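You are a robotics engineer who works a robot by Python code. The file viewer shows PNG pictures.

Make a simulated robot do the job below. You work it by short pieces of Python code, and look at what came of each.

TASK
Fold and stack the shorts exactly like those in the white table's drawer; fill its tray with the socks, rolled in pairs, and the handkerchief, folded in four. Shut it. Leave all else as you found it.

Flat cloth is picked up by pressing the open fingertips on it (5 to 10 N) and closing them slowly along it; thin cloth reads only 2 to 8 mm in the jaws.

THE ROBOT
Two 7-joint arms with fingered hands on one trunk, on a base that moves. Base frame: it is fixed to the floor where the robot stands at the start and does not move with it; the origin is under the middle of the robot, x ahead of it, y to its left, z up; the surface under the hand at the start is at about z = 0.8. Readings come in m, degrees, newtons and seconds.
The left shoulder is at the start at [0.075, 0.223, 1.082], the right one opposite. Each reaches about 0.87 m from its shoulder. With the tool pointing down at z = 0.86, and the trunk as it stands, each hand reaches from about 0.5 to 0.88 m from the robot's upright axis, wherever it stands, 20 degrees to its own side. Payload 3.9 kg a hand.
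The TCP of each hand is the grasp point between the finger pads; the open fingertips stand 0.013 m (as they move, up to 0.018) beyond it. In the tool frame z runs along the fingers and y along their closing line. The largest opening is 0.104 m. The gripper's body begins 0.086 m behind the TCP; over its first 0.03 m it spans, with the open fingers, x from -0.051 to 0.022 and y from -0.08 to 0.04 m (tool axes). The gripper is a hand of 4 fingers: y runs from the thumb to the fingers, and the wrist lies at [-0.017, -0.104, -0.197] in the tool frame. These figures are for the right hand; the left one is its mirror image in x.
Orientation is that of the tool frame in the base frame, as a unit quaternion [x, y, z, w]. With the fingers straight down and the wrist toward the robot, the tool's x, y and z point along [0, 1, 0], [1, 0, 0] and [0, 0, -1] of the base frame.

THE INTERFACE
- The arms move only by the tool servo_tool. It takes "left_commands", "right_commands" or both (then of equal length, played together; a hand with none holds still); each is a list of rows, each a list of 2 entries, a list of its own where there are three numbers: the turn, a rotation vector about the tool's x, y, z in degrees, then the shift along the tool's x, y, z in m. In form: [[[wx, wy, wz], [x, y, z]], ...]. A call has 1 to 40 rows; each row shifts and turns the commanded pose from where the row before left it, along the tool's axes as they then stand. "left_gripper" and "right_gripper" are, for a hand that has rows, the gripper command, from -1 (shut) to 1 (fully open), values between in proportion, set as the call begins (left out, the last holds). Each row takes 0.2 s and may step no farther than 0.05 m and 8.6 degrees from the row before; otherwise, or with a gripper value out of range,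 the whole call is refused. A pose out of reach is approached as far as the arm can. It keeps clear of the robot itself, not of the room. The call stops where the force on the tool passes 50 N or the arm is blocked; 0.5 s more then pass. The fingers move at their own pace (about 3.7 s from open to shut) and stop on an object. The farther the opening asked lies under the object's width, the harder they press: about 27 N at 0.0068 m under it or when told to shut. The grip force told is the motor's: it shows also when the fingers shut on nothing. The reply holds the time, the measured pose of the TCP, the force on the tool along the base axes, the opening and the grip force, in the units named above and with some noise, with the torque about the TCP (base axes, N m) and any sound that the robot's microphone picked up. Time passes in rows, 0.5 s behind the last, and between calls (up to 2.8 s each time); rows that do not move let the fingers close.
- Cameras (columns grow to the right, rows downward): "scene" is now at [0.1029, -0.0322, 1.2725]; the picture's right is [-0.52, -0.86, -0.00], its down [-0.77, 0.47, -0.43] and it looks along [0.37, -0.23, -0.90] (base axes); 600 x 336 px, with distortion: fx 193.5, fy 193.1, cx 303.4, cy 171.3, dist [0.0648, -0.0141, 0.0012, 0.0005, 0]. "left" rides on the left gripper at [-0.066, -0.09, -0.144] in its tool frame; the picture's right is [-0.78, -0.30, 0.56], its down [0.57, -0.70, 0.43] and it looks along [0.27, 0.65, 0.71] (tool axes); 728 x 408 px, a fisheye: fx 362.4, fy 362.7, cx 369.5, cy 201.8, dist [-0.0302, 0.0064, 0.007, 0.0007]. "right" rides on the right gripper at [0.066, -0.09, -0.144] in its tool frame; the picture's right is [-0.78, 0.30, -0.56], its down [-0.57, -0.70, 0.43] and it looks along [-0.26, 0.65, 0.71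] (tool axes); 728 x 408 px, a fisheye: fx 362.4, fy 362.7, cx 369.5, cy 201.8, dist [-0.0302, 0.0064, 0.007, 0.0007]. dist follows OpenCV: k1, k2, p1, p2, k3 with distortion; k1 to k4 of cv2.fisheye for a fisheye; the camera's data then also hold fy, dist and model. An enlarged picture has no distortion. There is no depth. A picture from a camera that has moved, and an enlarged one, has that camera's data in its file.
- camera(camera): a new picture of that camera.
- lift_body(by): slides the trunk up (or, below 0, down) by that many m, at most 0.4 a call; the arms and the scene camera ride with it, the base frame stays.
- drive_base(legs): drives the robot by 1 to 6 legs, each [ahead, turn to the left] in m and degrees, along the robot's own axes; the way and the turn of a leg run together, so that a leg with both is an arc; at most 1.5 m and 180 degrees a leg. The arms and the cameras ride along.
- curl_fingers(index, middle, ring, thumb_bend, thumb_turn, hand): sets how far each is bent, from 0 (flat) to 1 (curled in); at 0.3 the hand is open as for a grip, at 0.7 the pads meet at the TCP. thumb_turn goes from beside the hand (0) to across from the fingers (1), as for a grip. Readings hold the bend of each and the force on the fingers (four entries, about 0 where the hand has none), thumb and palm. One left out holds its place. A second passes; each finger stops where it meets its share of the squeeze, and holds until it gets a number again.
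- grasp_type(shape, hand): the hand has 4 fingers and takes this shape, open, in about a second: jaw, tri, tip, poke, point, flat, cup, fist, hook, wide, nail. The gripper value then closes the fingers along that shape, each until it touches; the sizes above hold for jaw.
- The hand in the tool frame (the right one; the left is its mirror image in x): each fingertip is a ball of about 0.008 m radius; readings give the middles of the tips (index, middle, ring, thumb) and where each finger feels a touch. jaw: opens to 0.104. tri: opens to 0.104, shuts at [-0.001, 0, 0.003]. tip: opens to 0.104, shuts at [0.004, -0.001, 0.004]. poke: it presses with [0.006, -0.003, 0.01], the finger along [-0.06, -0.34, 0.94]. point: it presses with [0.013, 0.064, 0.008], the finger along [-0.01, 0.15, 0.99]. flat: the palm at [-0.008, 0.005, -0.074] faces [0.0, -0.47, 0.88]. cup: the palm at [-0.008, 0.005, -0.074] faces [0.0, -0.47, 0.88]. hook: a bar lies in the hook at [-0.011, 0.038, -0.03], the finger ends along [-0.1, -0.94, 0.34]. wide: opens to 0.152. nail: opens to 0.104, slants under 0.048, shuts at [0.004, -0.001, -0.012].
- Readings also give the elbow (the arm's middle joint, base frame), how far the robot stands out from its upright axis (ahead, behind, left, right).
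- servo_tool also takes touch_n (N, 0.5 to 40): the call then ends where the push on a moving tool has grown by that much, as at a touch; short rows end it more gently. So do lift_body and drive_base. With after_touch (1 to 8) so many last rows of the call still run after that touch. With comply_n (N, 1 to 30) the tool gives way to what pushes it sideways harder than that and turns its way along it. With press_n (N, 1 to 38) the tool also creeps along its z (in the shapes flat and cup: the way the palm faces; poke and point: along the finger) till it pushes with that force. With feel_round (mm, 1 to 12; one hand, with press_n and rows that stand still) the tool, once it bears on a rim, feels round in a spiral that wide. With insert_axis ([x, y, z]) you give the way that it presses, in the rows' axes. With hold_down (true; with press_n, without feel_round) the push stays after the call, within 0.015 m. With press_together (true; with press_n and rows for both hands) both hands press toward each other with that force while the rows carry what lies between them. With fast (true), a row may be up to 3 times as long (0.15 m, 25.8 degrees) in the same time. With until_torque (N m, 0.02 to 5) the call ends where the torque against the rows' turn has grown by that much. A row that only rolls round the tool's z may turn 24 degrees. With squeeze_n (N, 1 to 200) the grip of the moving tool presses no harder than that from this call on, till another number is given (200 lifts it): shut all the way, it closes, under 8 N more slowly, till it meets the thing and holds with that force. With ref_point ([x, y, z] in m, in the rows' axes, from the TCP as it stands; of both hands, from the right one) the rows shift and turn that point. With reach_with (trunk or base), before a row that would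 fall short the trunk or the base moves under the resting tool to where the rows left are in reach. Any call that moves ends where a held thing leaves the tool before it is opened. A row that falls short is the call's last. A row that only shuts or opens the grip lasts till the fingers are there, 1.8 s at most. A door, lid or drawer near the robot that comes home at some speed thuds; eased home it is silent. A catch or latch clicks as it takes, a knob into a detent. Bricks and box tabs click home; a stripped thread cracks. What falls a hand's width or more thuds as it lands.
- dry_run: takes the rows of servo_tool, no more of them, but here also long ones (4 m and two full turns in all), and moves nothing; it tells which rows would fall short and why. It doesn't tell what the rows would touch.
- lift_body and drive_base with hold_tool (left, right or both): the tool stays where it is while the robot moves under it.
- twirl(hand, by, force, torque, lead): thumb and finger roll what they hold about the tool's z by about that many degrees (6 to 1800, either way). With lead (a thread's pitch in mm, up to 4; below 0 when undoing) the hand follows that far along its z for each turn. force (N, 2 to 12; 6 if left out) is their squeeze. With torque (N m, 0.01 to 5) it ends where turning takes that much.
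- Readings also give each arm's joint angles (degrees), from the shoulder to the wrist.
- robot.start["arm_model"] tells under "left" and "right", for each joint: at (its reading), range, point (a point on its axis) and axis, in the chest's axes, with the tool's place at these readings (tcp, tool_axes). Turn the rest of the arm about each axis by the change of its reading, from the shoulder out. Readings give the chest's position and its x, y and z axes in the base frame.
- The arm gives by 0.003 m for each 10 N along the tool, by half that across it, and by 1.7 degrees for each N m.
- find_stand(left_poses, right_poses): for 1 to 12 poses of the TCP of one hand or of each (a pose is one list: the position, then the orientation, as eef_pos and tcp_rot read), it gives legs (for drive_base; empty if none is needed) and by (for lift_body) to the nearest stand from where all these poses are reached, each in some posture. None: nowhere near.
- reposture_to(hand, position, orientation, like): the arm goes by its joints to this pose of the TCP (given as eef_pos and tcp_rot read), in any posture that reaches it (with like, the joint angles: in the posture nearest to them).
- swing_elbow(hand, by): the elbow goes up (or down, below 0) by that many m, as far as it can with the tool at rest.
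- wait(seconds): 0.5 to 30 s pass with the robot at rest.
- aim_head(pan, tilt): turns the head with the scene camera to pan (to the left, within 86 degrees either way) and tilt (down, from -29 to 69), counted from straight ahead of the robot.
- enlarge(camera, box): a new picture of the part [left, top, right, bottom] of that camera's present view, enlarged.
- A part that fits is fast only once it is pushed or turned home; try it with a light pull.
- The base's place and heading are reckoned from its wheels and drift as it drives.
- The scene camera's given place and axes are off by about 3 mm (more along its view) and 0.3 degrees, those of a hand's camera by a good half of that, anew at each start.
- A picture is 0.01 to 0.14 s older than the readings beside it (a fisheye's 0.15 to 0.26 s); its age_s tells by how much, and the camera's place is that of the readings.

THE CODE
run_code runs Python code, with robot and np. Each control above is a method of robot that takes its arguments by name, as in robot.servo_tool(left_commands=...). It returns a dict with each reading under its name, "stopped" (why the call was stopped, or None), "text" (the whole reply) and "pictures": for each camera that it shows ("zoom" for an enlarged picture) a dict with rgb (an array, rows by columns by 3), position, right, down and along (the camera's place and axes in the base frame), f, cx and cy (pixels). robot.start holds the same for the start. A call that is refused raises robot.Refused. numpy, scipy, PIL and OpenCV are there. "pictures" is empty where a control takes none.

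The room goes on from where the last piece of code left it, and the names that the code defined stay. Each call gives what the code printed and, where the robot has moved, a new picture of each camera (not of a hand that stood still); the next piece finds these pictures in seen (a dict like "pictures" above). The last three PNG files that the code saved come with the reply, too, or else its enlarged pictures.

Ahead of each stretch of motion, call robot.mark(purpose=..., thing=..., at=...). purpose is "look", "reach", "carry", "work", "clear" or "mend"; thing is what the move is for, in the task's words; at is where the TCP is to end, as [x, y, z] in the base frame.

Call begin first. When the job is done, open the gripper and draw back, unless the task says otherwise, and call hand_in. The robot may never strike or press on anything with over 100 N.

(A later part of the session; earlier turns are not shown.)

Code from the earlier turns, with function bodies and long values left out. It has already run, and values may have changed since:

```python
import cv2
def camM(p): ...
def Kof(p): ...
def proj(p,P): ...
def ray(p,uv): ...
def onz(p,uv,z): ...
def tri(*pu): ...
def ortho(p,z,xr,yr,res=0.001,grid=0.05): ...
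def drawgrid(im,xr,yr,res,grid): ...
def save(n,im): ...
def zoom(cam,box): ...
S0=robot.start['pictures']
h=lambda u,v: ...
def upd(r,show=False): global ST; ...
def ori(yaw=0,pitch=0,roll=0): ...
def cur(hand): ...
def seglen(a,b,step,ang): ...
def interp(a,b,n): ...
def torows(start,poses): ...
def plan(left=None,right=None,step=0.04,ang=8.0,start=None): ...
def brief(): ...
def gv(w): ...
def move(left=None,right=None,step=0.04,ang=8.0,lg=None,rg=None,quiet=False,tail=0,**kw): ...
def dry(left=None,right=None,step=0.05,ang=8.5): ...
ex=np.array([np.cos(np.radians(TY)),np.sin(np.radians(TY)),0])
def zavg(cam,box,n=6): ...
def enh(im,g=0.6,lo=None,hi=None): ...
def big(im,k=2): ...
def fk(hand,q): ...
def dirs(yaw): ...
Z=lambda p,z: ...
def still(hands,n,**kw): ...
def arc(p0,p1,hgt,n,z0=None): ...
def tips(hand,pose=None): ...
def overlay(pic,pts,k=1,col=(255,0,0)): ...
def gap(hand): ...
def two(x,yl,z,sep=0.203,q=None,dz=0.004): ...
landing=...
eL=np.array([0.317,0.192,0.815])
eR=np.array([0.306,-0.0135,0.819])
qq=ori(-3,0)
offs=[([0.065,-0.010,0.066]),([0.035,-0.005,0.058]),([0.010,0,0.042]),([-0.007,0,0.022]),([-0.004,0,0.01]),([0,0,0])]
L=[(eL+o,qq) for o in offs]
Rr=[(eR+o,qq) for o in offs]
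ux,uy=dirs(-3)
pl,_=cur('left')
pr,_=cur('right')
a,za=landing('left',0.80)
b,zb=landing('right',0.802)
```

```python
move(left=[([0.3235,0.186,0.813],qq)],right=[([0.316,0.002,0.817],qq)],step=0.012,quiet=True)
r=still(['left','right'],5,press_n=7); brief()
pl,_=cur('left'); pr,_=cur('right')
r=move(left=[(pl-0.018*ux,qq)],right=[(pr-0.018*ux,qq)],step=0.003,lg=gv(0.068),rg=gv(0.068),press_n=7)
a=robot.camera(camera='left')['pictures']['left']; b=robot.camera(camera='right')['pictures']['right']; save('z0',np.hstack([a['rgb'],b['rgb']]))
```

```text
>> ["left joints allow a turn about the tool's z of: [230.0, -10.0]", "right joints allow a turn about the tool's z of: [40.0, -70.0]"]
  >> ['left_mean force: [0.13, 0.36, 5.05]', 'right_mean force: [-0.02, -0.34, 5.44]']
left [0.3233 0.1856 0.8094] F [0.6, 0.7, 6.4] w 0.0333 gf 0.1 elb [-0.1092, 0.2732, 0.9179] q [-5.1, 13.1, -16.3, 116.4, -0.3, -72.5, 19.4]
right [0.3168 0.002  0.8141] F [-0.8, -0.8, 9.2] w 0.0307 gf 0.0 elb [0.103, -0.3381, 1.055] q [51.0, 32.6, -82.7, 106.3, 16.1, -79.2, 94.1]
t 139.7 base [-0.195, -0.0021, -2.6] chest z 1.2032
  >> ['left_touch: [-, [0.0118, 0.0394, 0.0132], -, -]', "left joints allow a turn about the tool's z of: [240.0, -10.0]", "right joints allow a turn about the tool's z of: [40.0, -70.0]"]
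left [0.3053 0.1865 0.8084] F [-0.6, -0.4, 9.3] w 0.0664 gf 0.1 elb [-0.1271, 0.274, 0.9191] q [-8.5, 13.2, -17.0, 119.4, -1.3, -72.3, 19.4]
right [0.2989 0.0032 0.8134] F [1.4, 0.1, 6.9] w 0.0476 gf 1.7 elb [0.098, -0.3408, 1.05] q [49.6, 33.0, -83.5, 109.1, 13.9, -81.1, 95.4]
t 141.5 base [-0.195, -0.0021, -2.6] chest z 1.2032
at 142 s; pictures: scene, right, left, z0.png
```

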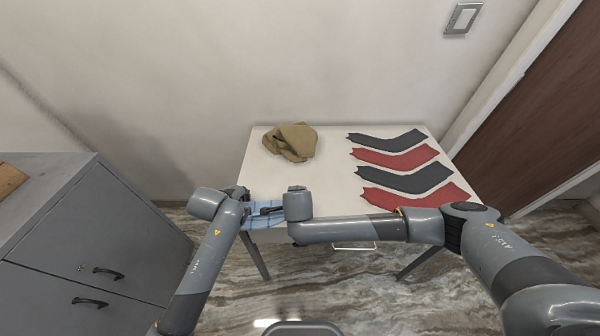

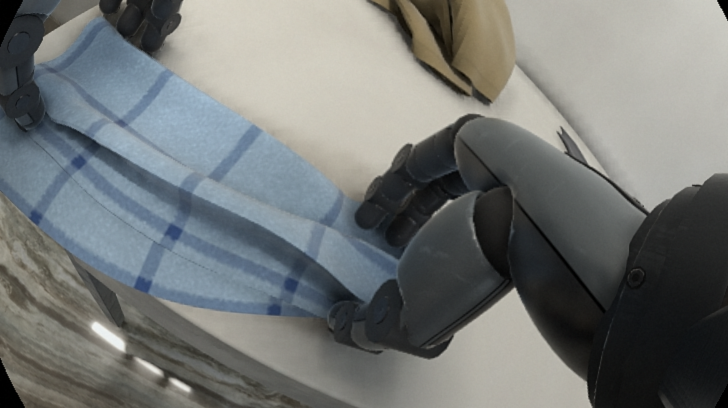

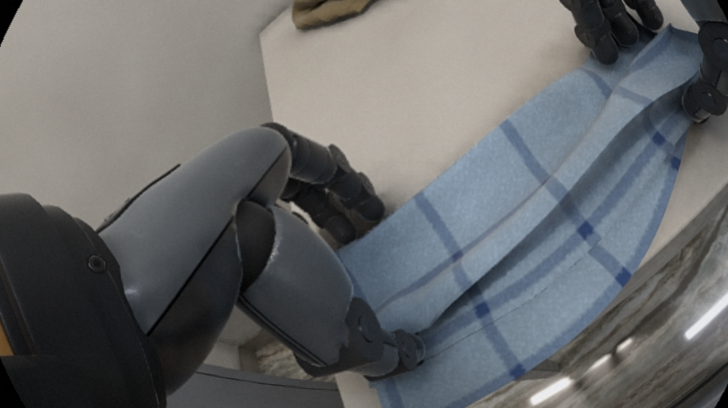

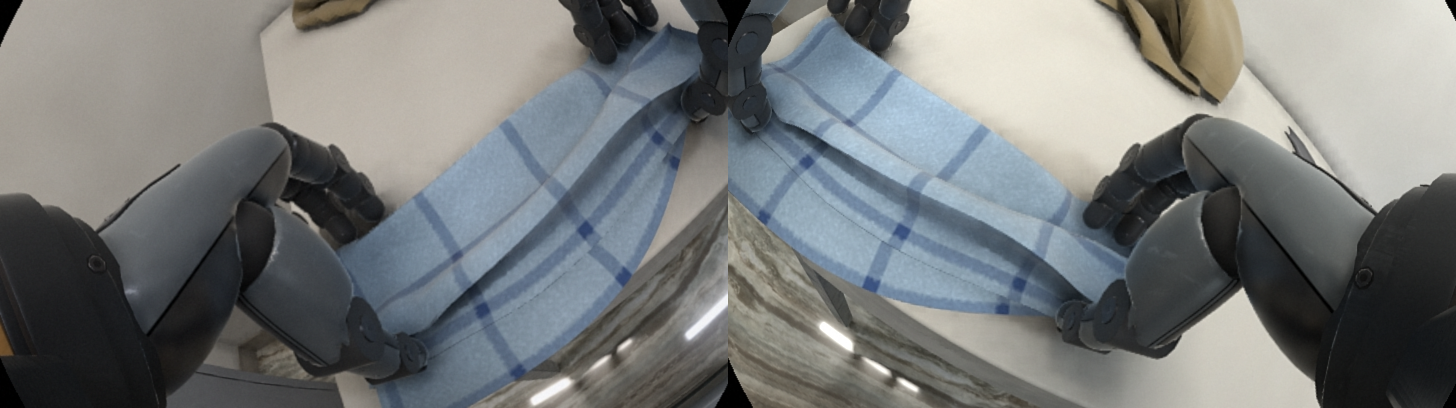

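```python
robot.mark(purpose='clear',thing='handkerchief',at=[0.31,0.21,0.88])
pl,_=cur('left'); pr,_=cur('right')
move(left=[(pl+[0,0,0.02],qq),(pl+[0.02,0.03,0.07],qq)],right=[(pr+[0,0,0.02],qq),(pr+[0.02,-0.09,0.07],qq)],step=[0.01,0.03])
zc=zoom('scene',[215,170,325,235]); save('z0',big(zc['rgb']))
save('o',ortho(zc,0.80,(0.18,0.42),(-0.08,0.28),0.0004,0.02))
```

```text
>> ["left joints allow a turn about the tool's z of: [230.0, -80.0]", "right joints allow a turn about the tool's z of: [90.0, -240.0]"]
left [0.3261 0.2171 0.8733] F [-0.4, 0.0, -0.3] w 0.0679 gf 0.1 elb [-0.0888, 0.2879, 0.923] q [-1.6, 15.8, -10.1, 124.0, 6.5, -83.1, 16.3]
right [ 0.3193 -0.0864  0.8781] F [-0.2, 0.0, -0.1] w 0.0673 gf 0.0 elb [0.075, -0.4168, 1.098] q [49.7, 51.1, -74.2, 122.3, 24.0, -78.9, 87.1]
t 143.7 base [-0.195, -0.0021, -2.6] chest z 1.2032
at 144 s; pictures: scene, right, left, z0.png, o.png
```

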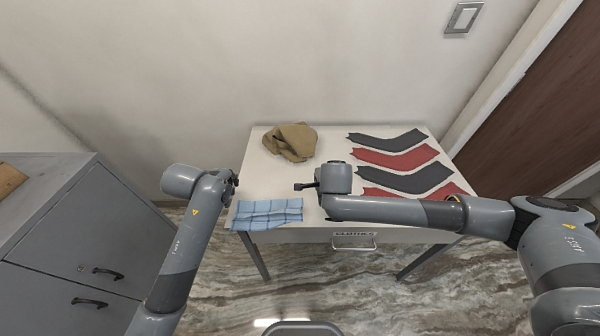

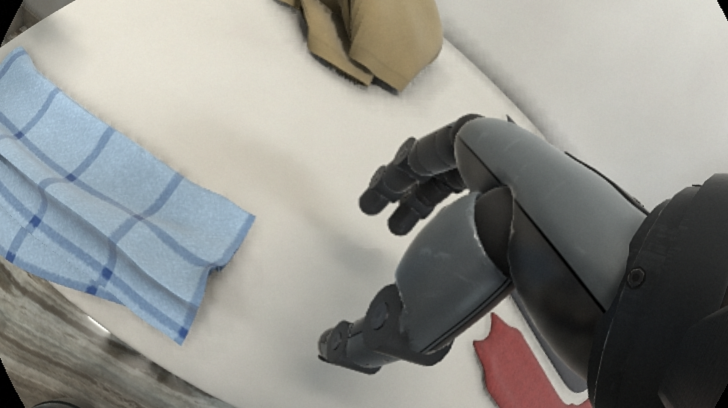

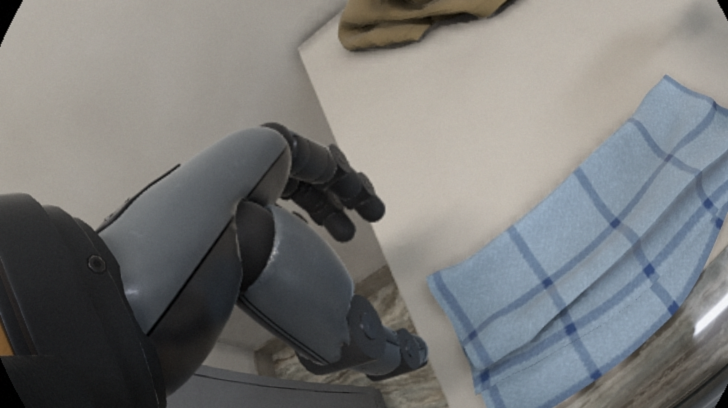

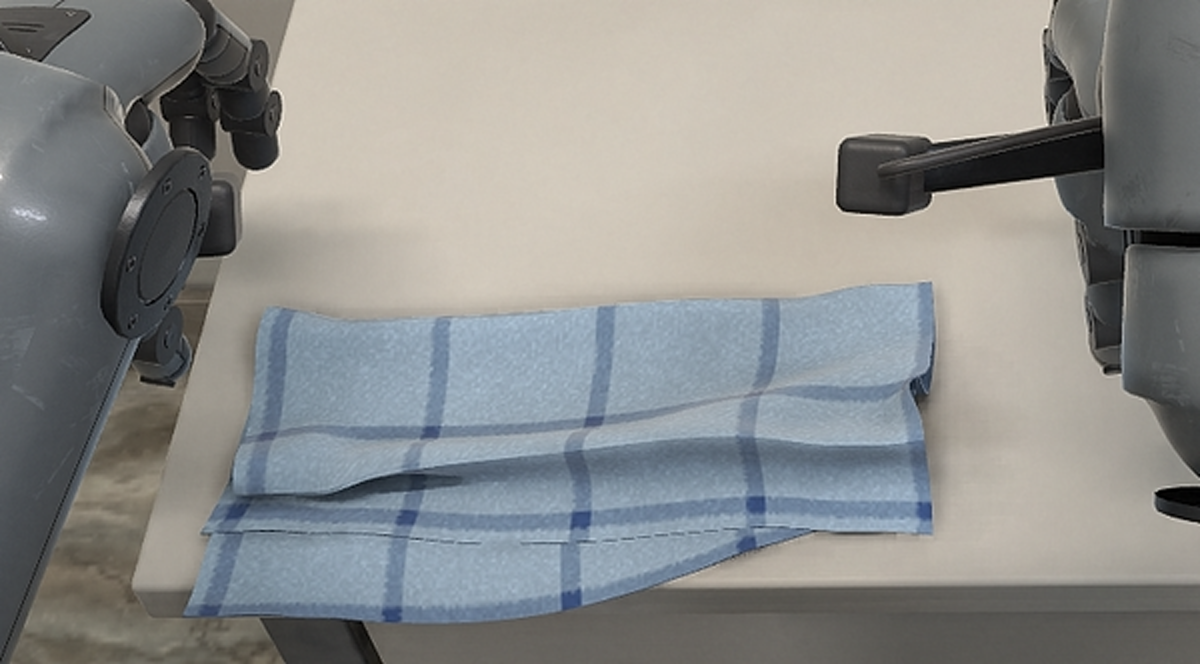

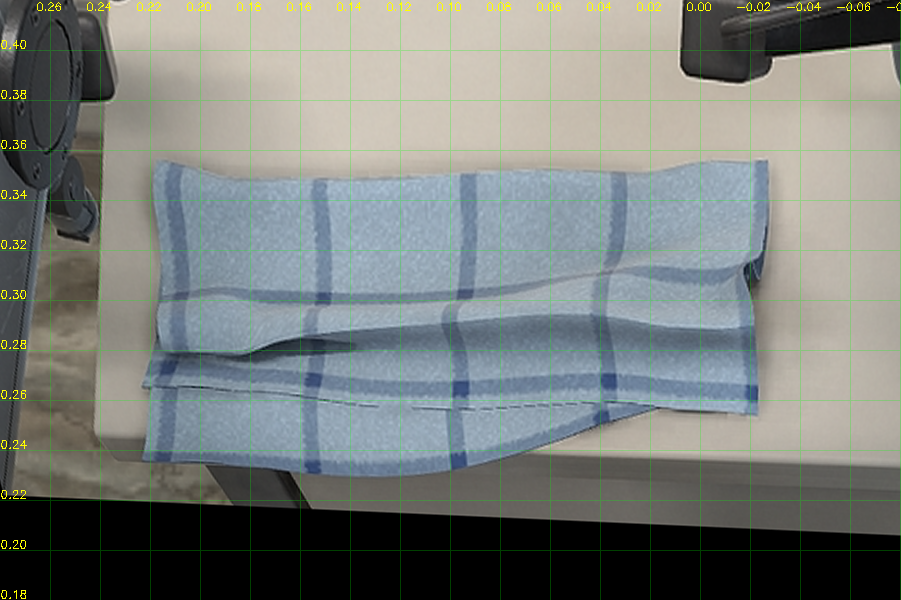

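```python
zr=zoom('right',[120,190,290,360]); zl=zoom('left',[400,240,568,408]); save('z0',np.hstack([zl['rgb'],zr['rgb']]))
zc=zavg('scene',[275,190,315,230],3); save('z1',big(zc['rgb']))
```

```text
at 144 s; pictures: z0.png, z1.png
```

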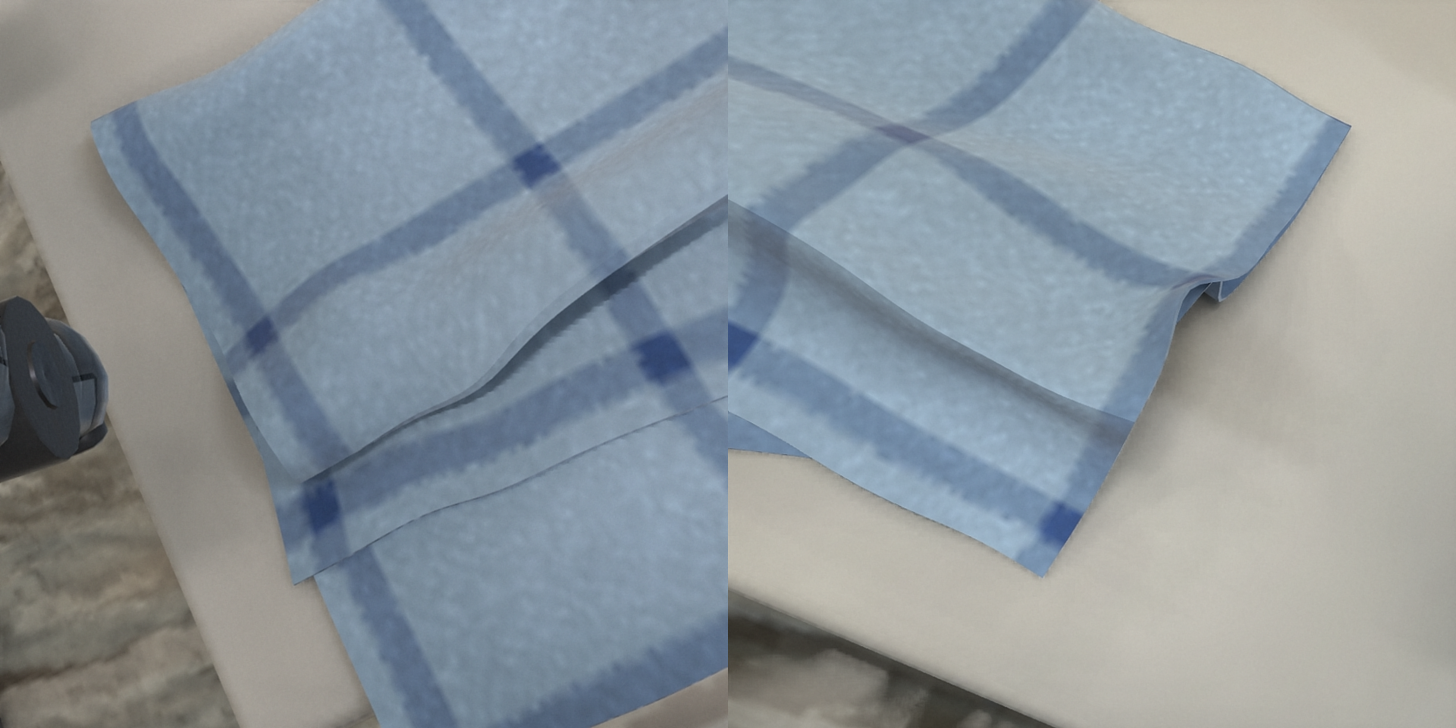

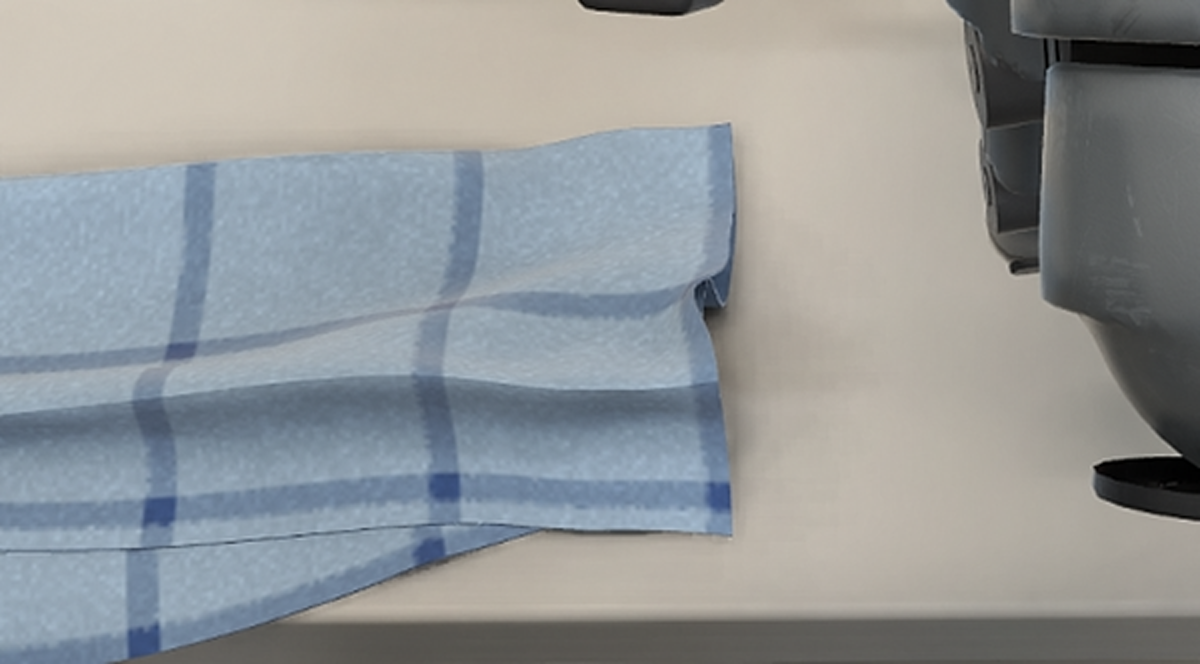

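```python
robot.mark(purpose='reach',thing='socks',at=[0.46,-0.32,0.81])
r=upd(robot.lift_body(by=0.06))
r=upd(robot.drive_base(legs=[[0.09,-75],[0.28,0],[0.09,75.3]])); brief()
r=upd(robot.aim_head(pan=0,tilt=55))
```

```text
left [ 0.5192 -0.181   0.9325] F [-0.1, 0.2, -0.5] w 0.0679 gf 0.0 elb [0.1071, -0.0949, 0.983] q [-1.7, 15.9, -10.1, 123.9, 6.4, -83.0, 16.4]
right [ 0.5019 -0.485   0.9384] F [-0.2, 0.3, -0.1] w 0.0676 gf 0.0 elb [0.245, -0.8061, 1.1591] q [49.9, 51.2, -74.4, 122.3, 24.1, -78.9, 87.2]
t 153.7 base [-0.0079, -0.385, -4.7] chest z 1.2631
at 155 s; pictures: scene, right, left
```

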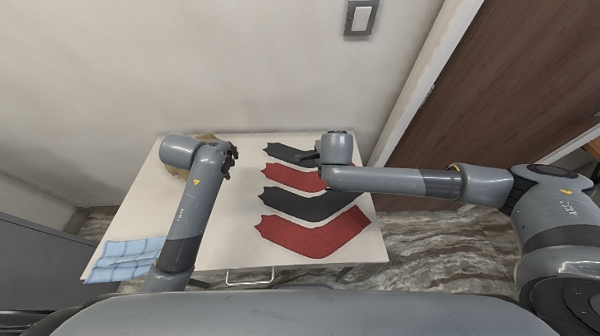

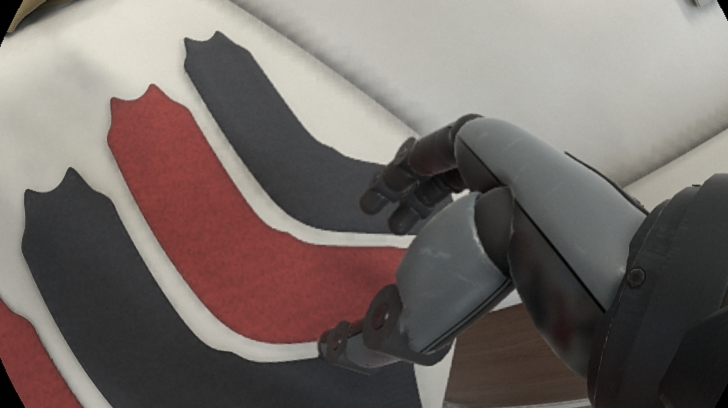

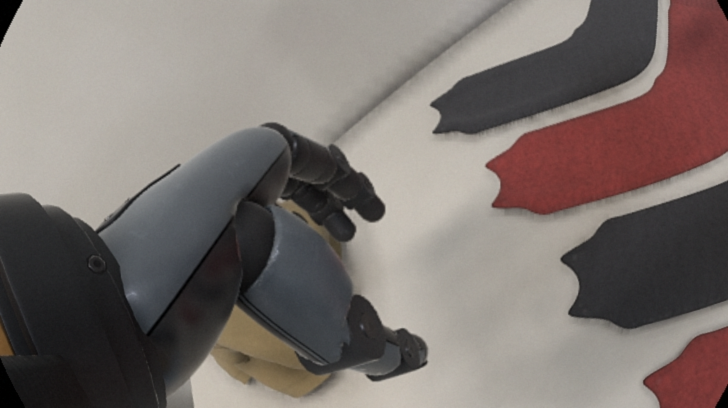

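```python
zc=zoom('scene',[215,120,405,285])
o1=ortho(zc,0.80,(0.15,0.87),(-0.78,-0.15),0.0007); save('o',o1)
o0=ortho(S0['scene'],0.80,(0.15,0.87),(-0.78,-0.15),0.0007)
save('z0',cv2.addWeighted(o0,0.5,o1,0.5,0))
```

```text
at 155 s; pictures: o.png, z0.png
```

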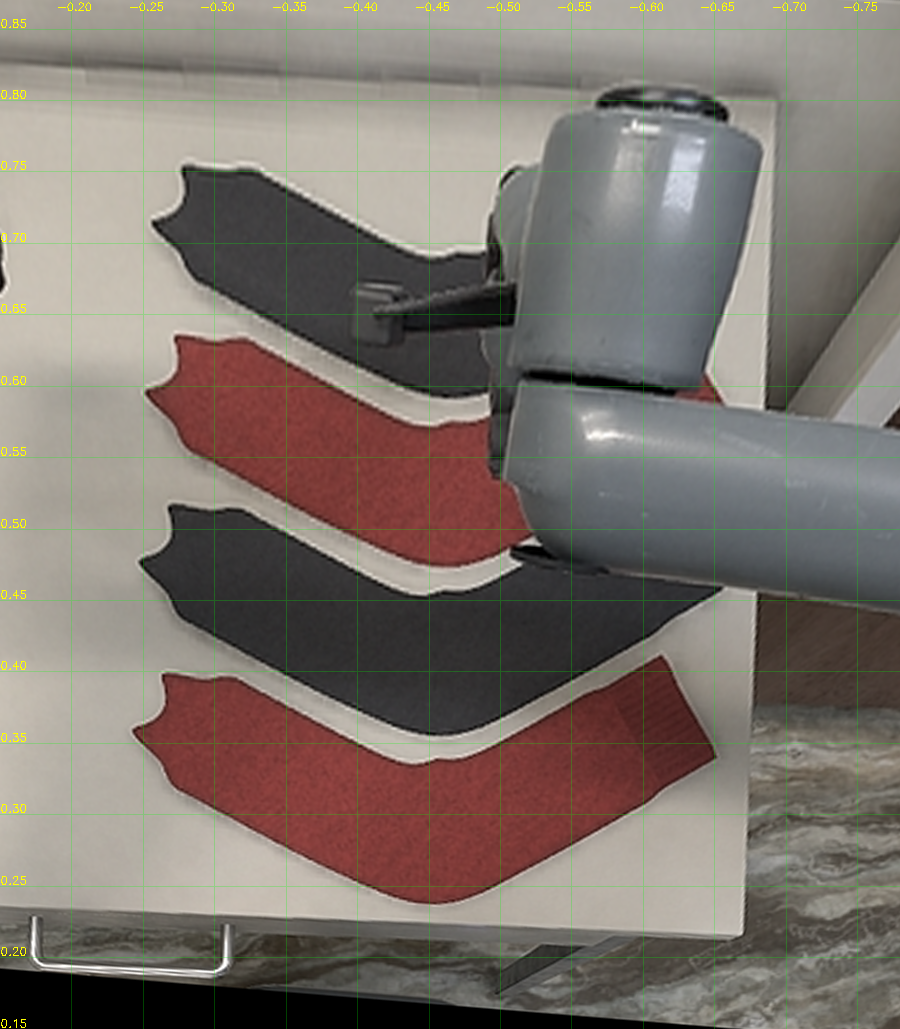

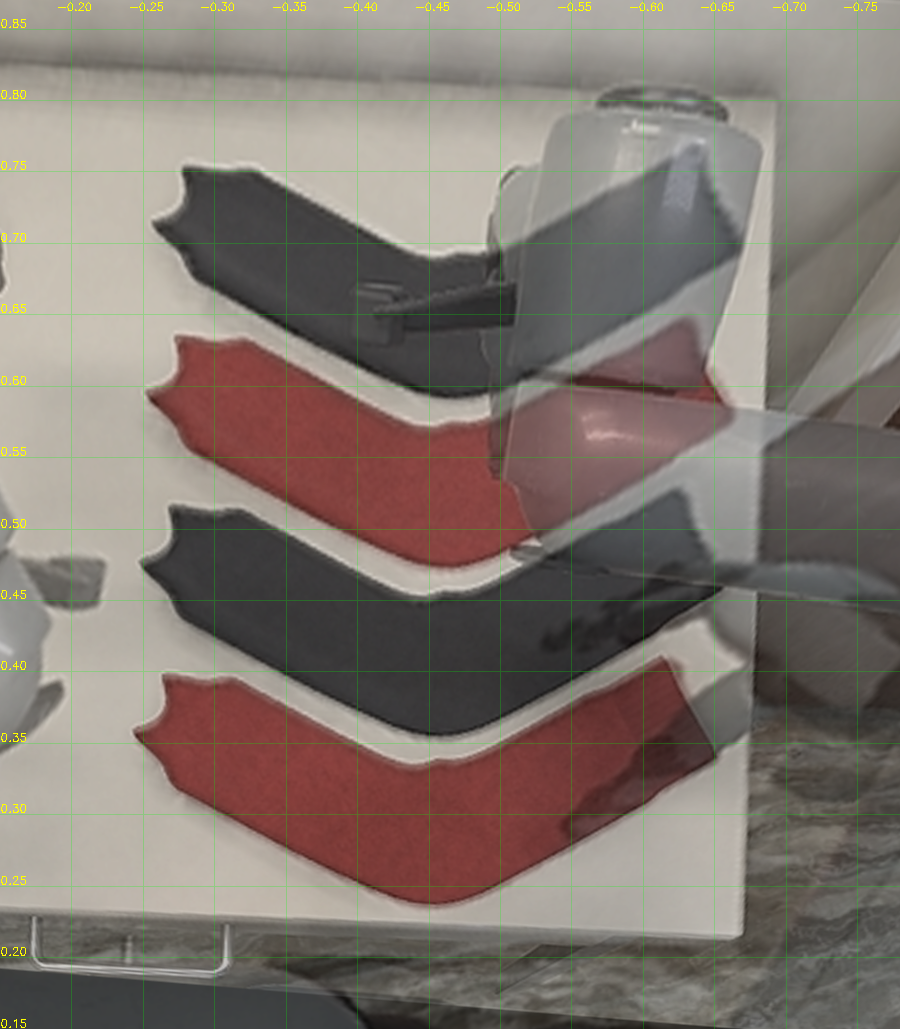

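```python
gT=np.array([0.355,-0.294,0.815]); gC=np.array([0.3545,-0.592,0.815]); D1=np.array([0.1185,-0.0045,0])
up=lambda d:np.array([0,0,d])
for yl,yr in [(-105,105),(-90,90)]:
    ql,qr=ori(yl,0),ori(yr,0)
    print('== yaw',yl)
    dry(left=[(gT+up(0.05),ql),(gT,ql),(gT+up(0.13)-0.1*ex,ql),(gT+up(0.13)+2*D1-0.1*ex,ql),(gT+2*D1,ql)],right=[(gC+up(0.05),qr),(gC,qr),(gC+up(0.13)-0.1*ex,qr),(gC+up(0.13)+2*D1-0.1*ex,qr),(gC+2*D1,qr)])
```

```text
== yaw -105
every row is in reach
left fingertips at the last pose, as now bent (base frame): [[0.571, -0.34, 0.811], [0.592, -0.346, 0.811], [0.613, -0.352, 0.815], [0.603, -0.262, 0.812]]
right fingertips at the last pose, as now bent (base frame): [[0.57, -0.563, 0.811], [0.591, -0.558, 0.811], [0.612, -0.552, 0.815], [0.602, -0.643, 0.812]]
== yaw -90
left hand would fall short: row 16, 17 (row 16: the arm would meet the robot's body; short by 0.013 m and 0.0 degrees; another posture of the arm reaches the last pose; with reach_with the robot looks for a place from which the rows are in reach)
left fingertips at the last pose, as now bent (base frame): [[0.581, -0.344, 0.811], [0.603, -0.345, 0.811], [0.625, -0.345, 0.815], [0.592, -0.261, 0.812]]
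right fingertips at the last pose, as now bent (base frame): [[0.58, -0.559, 0.811], [0.602, -0.559, 0.811], [0.624, -0.559, 0.815], [0.591, -0.644, 0.812]]
at 155 s; pictures: scene
```

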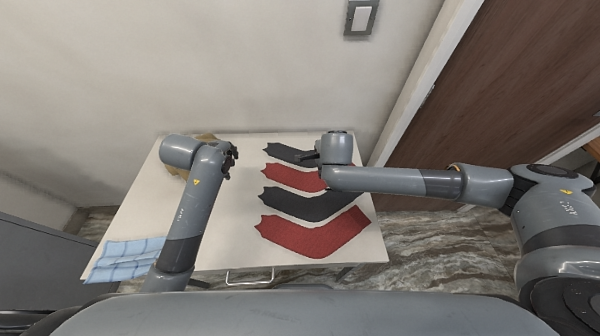

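```python
fa=dirs(61.5)[0]; la=dirs(-63)[0]
gT=np.array([0.377,-0.254,0])-0.056*fa; gC=np.array([0.375,-0.632,0])-0.05*la
qsl,qsr=ori(-112,-0.3),ori(111,-0.3)
L=[(Z(gT,0.85),qsl)]; Rr=[(Z(gC,0.85),qsr)]
r=dry(left=L+[(Z(gT,0.81),qsl),(Z(gT,0.95)-0.04*ex,qsl),(Z(gT,0.95)+2*D1-0.11*ex,qsl),(Z(gT,0.82)+2*D1,qsl)],right=Rr+[(Z(gC,0.81),qsr),(Z(gC,0.95)-0.04*ex,qsr),(Z(gC,0.95)+2*D1-0.11*ex,qsr),(Z(gC,0.82)+2*D1,qsr)])
if 'every row is in reach' in r['text']:
    robot.mark(purpose='reach',thing='near red sock',at=list(Z(gT,0.815)))
    move(left=L,right=Rr,lg=gv(0.05),rg=gv(0.05))
    a,za=landing('left',0.801); b,zb=landing('right',0.803); save('z0',np.hstack([a,b]))
```

```text
every row is in reach
left fingertips at the last pose, as now bent (base frame): [[0.561, -0.346, 0.816], [0.581, -0.355, 0.816], [0.602, -0.364, 0.82], [0.603, -0.273, 0.817]]
right fingertips at the last pose, as now bent (base frame): [[0.564, -0.561, 0.816], [0.584, -0.554, 0.816], [0.605, -0.546, 0.82], [0.604, -0.637, 0.817]]
  >> ["left joints allow a turn about the tool's z of: [220.0, -100.0]", "right joints allow a turn about the tool's z of: [30.0, -190.0]"]
left [ 0.3497 -0.3026  0.8501] F [0.0, 0.2, -0.4] w 0.0499 gf 0.1 elb [0.116, -0.0139, 1.02] q [-0.7, 35.4, -27.1, 125.5, 65.0, -88.4, -62.5]
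right [ 0.352  -0.5876  0.85  ] F [0.0, 0.1, 0.0] w 0.0496 gf 0.0 elb [0.2011, -0.866, 1.2648] q [63.7, 75.2, -93.9, 119.9, 115.5, -44.2, -81.2]
t 158.3 base [-0.0079, -0.385, -4.7] chest z 1.2635
at 158 s; pictures: scene, right, left, z0.png
```

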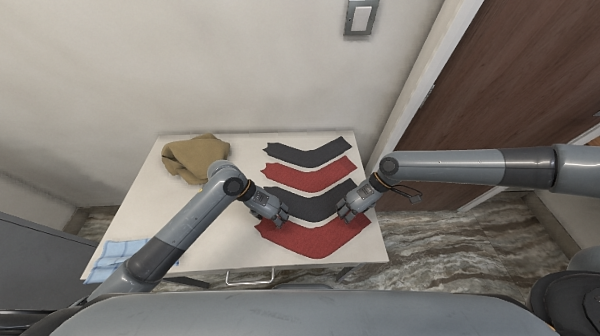

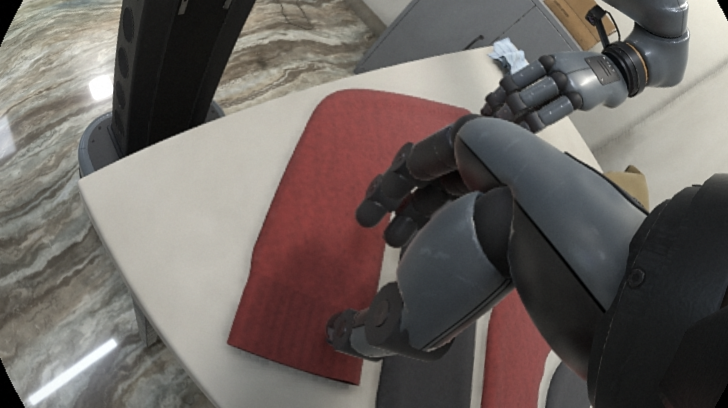

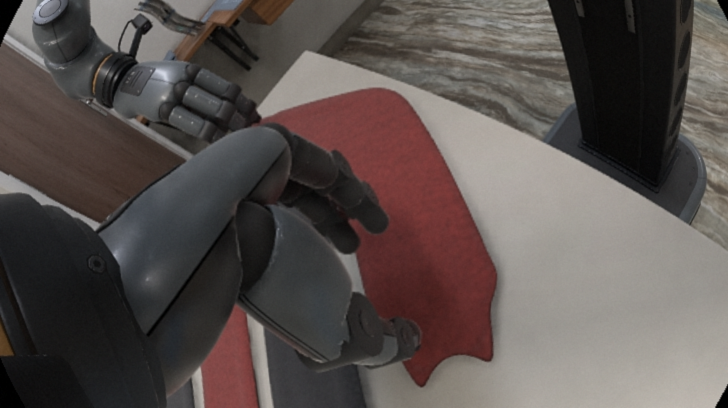

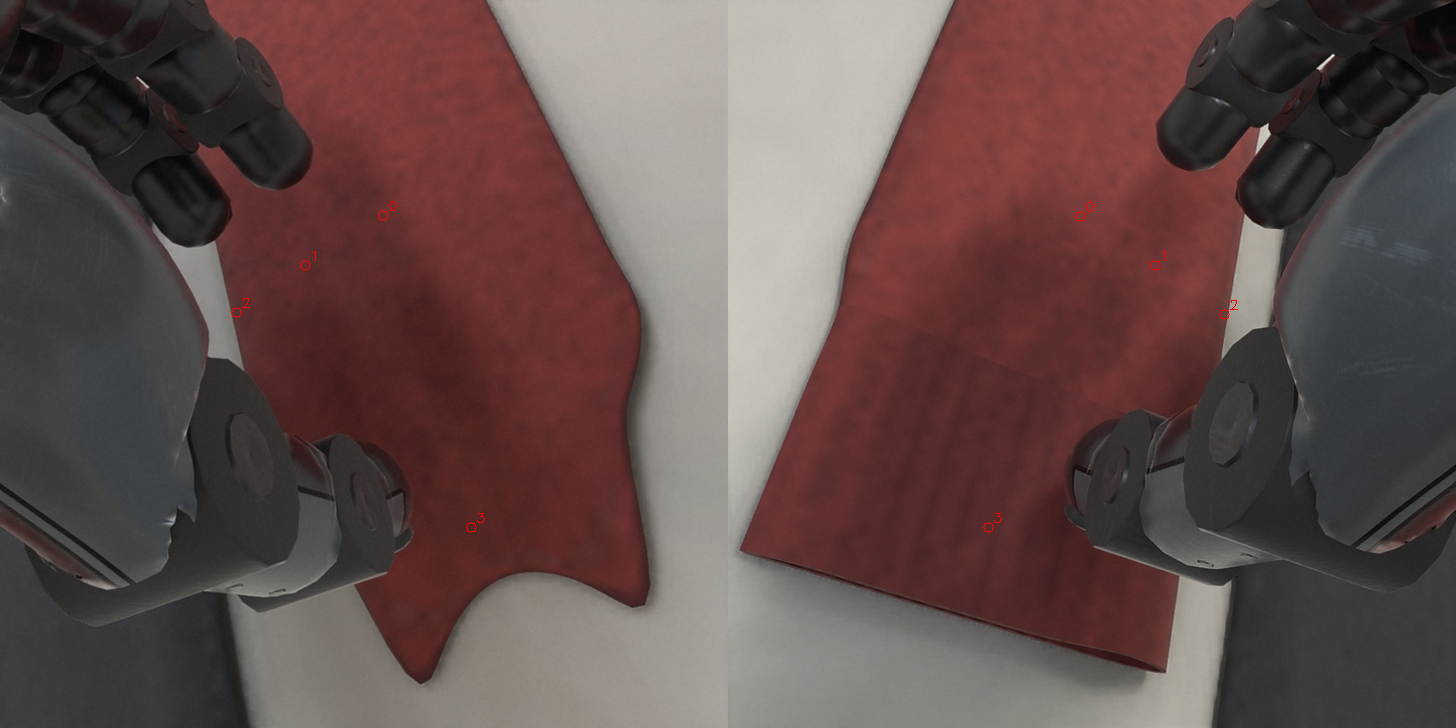

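```python
def pinch(hands,n=10,slide=0.0,press=8,sq=14,**kw):
    row=[[0,0,0],[0,slide/n,0]]
    a={k+'_commands':[row]*n for k in hands}; a.update({k+'_gripper':-1 for k in hands})
    r=upd(robot.servo_tool(**a,press_n=press,squeeze_n=sq,**kw)); brief(); print('gap',[gap(k) for k in hands]); return r
def both(name='z0',box=None,k=1.0):
    a=zoom('left',[250,130,530,408])['rgb']; b=zoom('right',[200,130,480,408])['rgb']; im=np.hstack([a,b])
    if name: save(name,im)
    return im
move(left=[(Z(gT,0.817),qsl)],right=[(Z(gC,0.82),qsr)],step=0.017,quiet=True)
r=still(['left','right'],6,press_n=8); brief()
r=pinch(['left','right'],n=9,slide=0.026)
both();
```

```text
>> ["left joints allow a turn about the tool's z of: [220.0, -90.0]", "right joints allow a turn about the tool's z of: [30.0, -190.0]"]
  >> ['left_mean force: [-0.13, 0.77, 5.06]', 'right_mean force: [-0.45, -0.28, 4.73]']
left [ 0.3502 -0.3042  0.8103] F [-0.5, 1.7, 9.1] w 0.0493 gf 0.2 elb [0.1099, -0.018, 1.0148] q [-1.6, 34.3, -29.5, 120.0, 62.9, -83.5, -67.0]
right [ 0.352  -0.5866  0.8139] F [-0.2, -1.0, 7.9] w 0.0496 gf 0.1 elb [0.212, -0.8581, 1.2449] q [61.6, 70.8, -96.1, 114.9, 115.1, -41.2, -83.5]
t 160.8 base [-0.0079, -0.385, -4.6] chest z 1.2624
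left [ 0.3406 -0.3285  0.8106] F [-0.9, -0.8, 5.8] w 0.0 gf 12.2 elb [0.1121, -0.0279, 1.0089] q [-1.0, 32.5, -33.1, 120.8, 59.4, -82.9, -63.8]
right [ 0.3432 -0.5627  0.814 ] F [-0.6, -0.1, 10.3] w 0.0 gf 2.2 elb [0.22, -0.853, 1.2419] q [62.5, 69.0, -97.7, 117.9, 110.3, -38.4, -77.0]
t 163.1 base [-0.0079, -0.385, -4.7] chest z 1.2624
gap [array([0.0166, 0.0197]), array([0.0184, 0.0206])]
at 163 s; pictures: scene, right, left, z0.png
```

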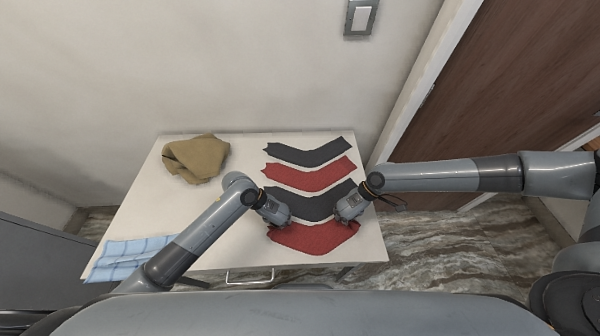

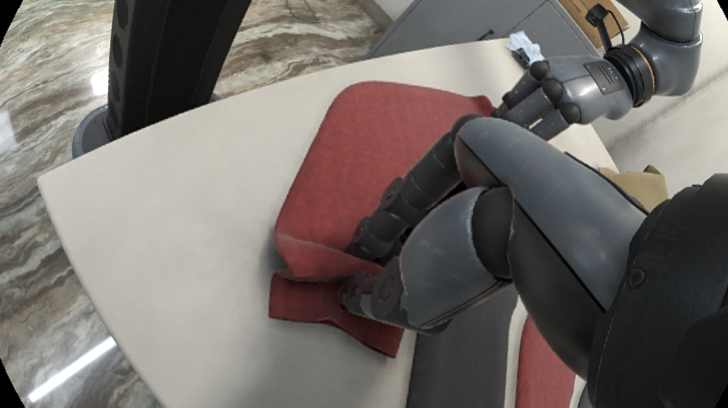

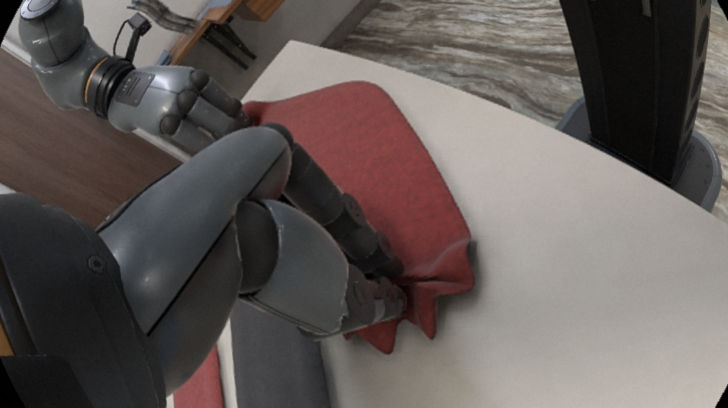

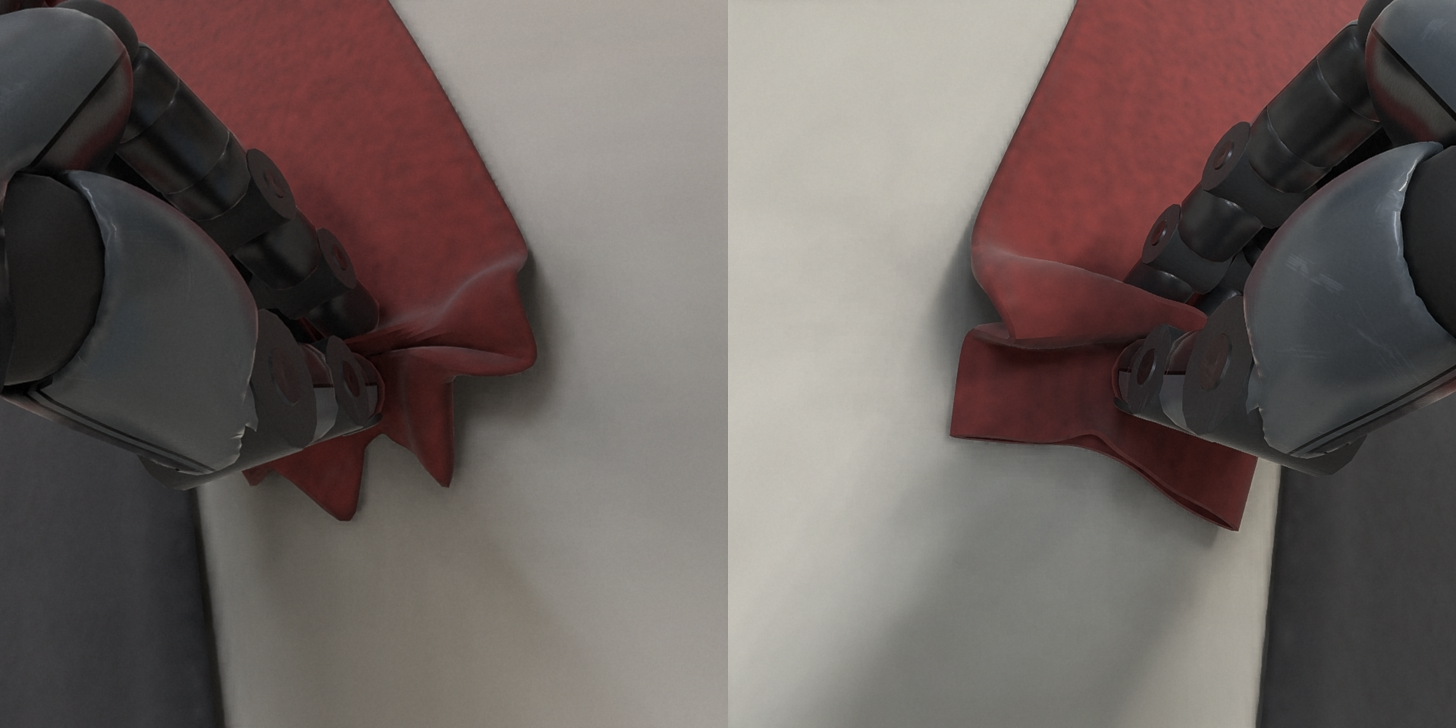

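```python
pl0,_=cur('left'); pr0,_=cur('right')
robot.mark(purpose='carry',thing='near red sock',at=list(pl0+2*D1+up(0.005)))
offs=[np.array([-0.005,0,0.035]),np.array([-0.03,0,0.08]),np.array([-0.04,0,0.125])]
move(left=[(pl0+o,qsl) for o in offs],right=[(pr0+o,qsr) for o in offs],step=0.02); print(gap('left'),gap('right'))
zc=zoom('scene',[235,150,405,275]); save('z0',big(zc['rgb']))
```

```text
>> ["left joints allow a turn about the tool's z of: [190.0, -20.0]", "right joints allow a turn about the tool's z of: [10.0, -150.0]"]
left [ 0.3011 -0.3273  0.9321] F [0.3, 0.2, -0.8] w 0.0 gf 14.3 elb [0.1102, -0.0111, 1.0209] q [-2.1, 35.8, -26.5, 142.3, 65.5, -95.0, -48.6]
right [ 0.3031 -0.5633  0.9356] F [-0.6, 0.5, -0.2] w 0.0 gf 13.7 elb [0.159, -0.8811, 1.3161] q [71.7, 87.6, -93.3, 139.2, 114.7, -45.2, -69.3]
t 165.4 base [-0.0079, -0.385, -4.7] chest z 1.2637
[0.0168 0.0193] [0.017  0.0179]
at 166 s; pictures: scene, right, left, z0.png
```

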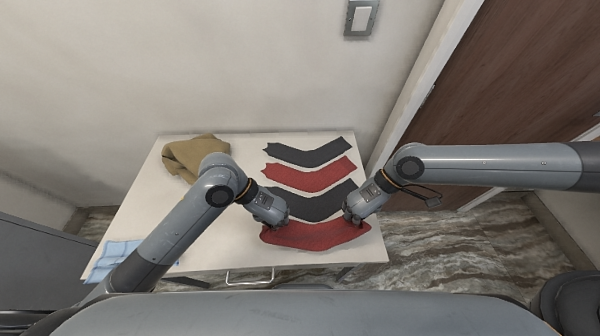

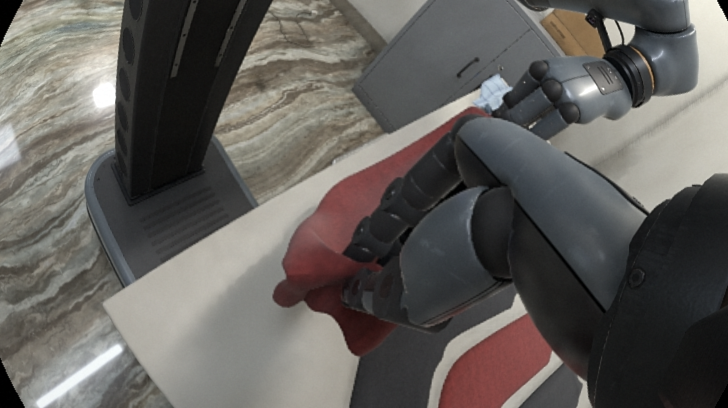

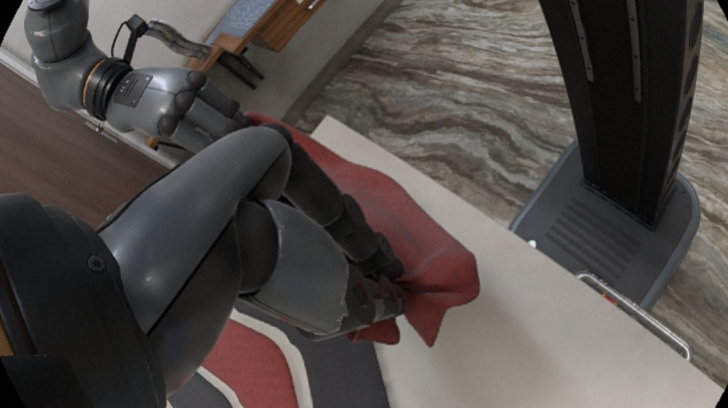

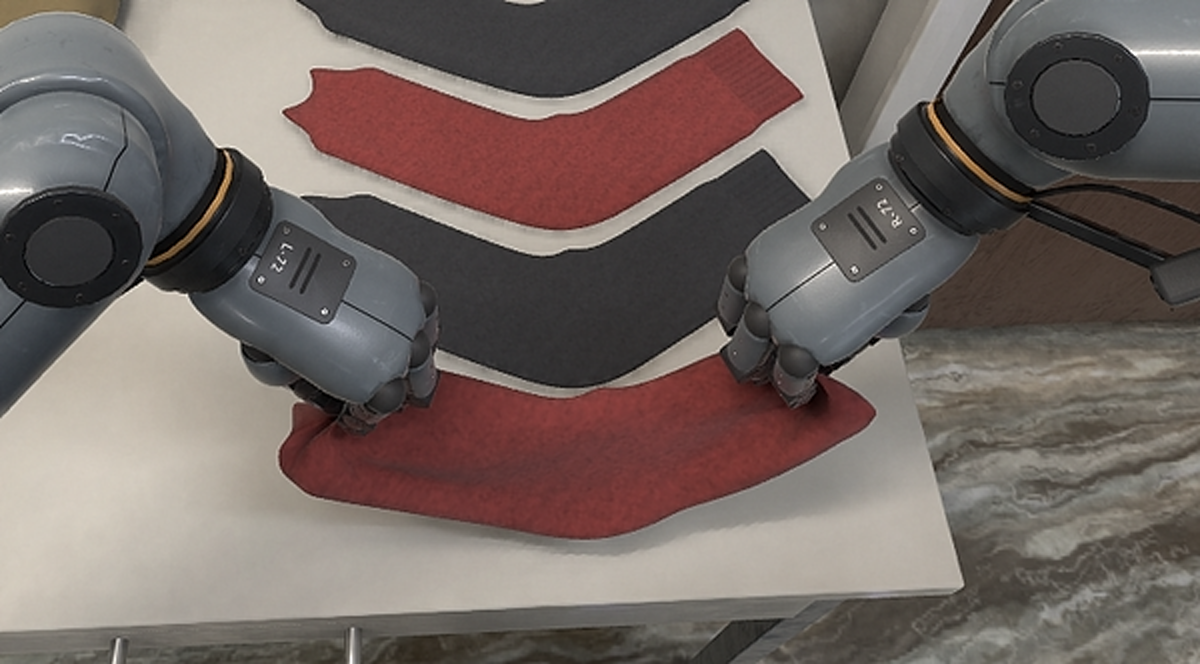

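```python
def heel_hang(pic,uv,Rr=0.104):
    pl,_=cur('left'); pr,_=cur('right'); c=(pl+pr)/2-up(0.008)
    v=ray(pic,uv)[0]; o=np.array(pic['position']); ts=np.linspace(0.2,0.9,1400); P=o+ts[:,None]*v
    d=np.hypot(P[:,0]-c[0],P[:,2]-c[2]); i=np.argmin(d); j=i+np.argmin(np.abs(d[i:]-Rr)); return P[j],P[j]-c
hp,rel=heel_hang(zc,h(585,538)); print(hp,rel)
a0=np.arctan2(-rel[2],-rel[0]); print(np.degrees(a0))
fin=2*D1+up(0.009)
def layoffs(a0,Rr=0.104):
    return [np.array([-Rr+Rr*np.cos(a),0,Rr*np.sin(a)]) for a in np.linspace(a0,0,6)]
offs=layoffs(a0); offs=[offs[0]+[-0.006,0,0.025],offs[0]+[-0.006,0,0]]+offs[1:]
L=[(pl0+fin+o,qsl) for o in offs]; Rr=[(pr0+fin+o,qsr) for o in offs]
r=dry(left=L,right=Rr)
if 'every row is in reach' in r['text']:
    move(left=L,right=Rr,step=[0.03,0.012]+[0.015]*5)
    zc=zoom('scene',[235,125,405,250]); save('z0',big(zc['rgb']))
```

```text
[ 0.2542 -0.4465  0.8333] [-0.0479 -0.0012 -0.0925]
62.61607583742833
every row is in reach
left fingertips at the last pose, as now bent (base frame): [[0.57, -0.336, 0.815], [0.587, -0.344, 0.815], [0.604, -0.349, 0.818], [0.583, -0.325, 0.815]]
right fingertips at the last pose, as now bent (base frame): [[0.573, -0.57, 0.818], [0.59, -0.563, 0.818], [0.608, -0.56, 0.822], [0.586, -0.582, 0.819]]
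  >> ["left joints allow a turn about the tool's z of: [30.0, -130.0]", "right joints allow a turn about the tool's z of: [60.0, -10.0]"]
left [ 0.5775 -0.3366  0.8197] F [0.0, 0.2, -0.1] w 0.0 gf 14.2 elb [0.303, -0.127, 1.071] q [39.8, 19.9, -29.3, 64.1, 72.2, -85.1, -81.8]
right [ 0.5806 -0.5707  0.8224] F [-0.5, 0.2, 0.3] w 0.0 gf 14.1 elb [0.3231, -0.6979, 1.1799] q [66.5, 29.9, -79.2, 43.3, 124.8, -73.3, -103.0]
t 170.7 base [-0.0079, -0.385, -4.7] chest z 1.2631
at 171 s; pictures: scene, right, left, z0.png
```

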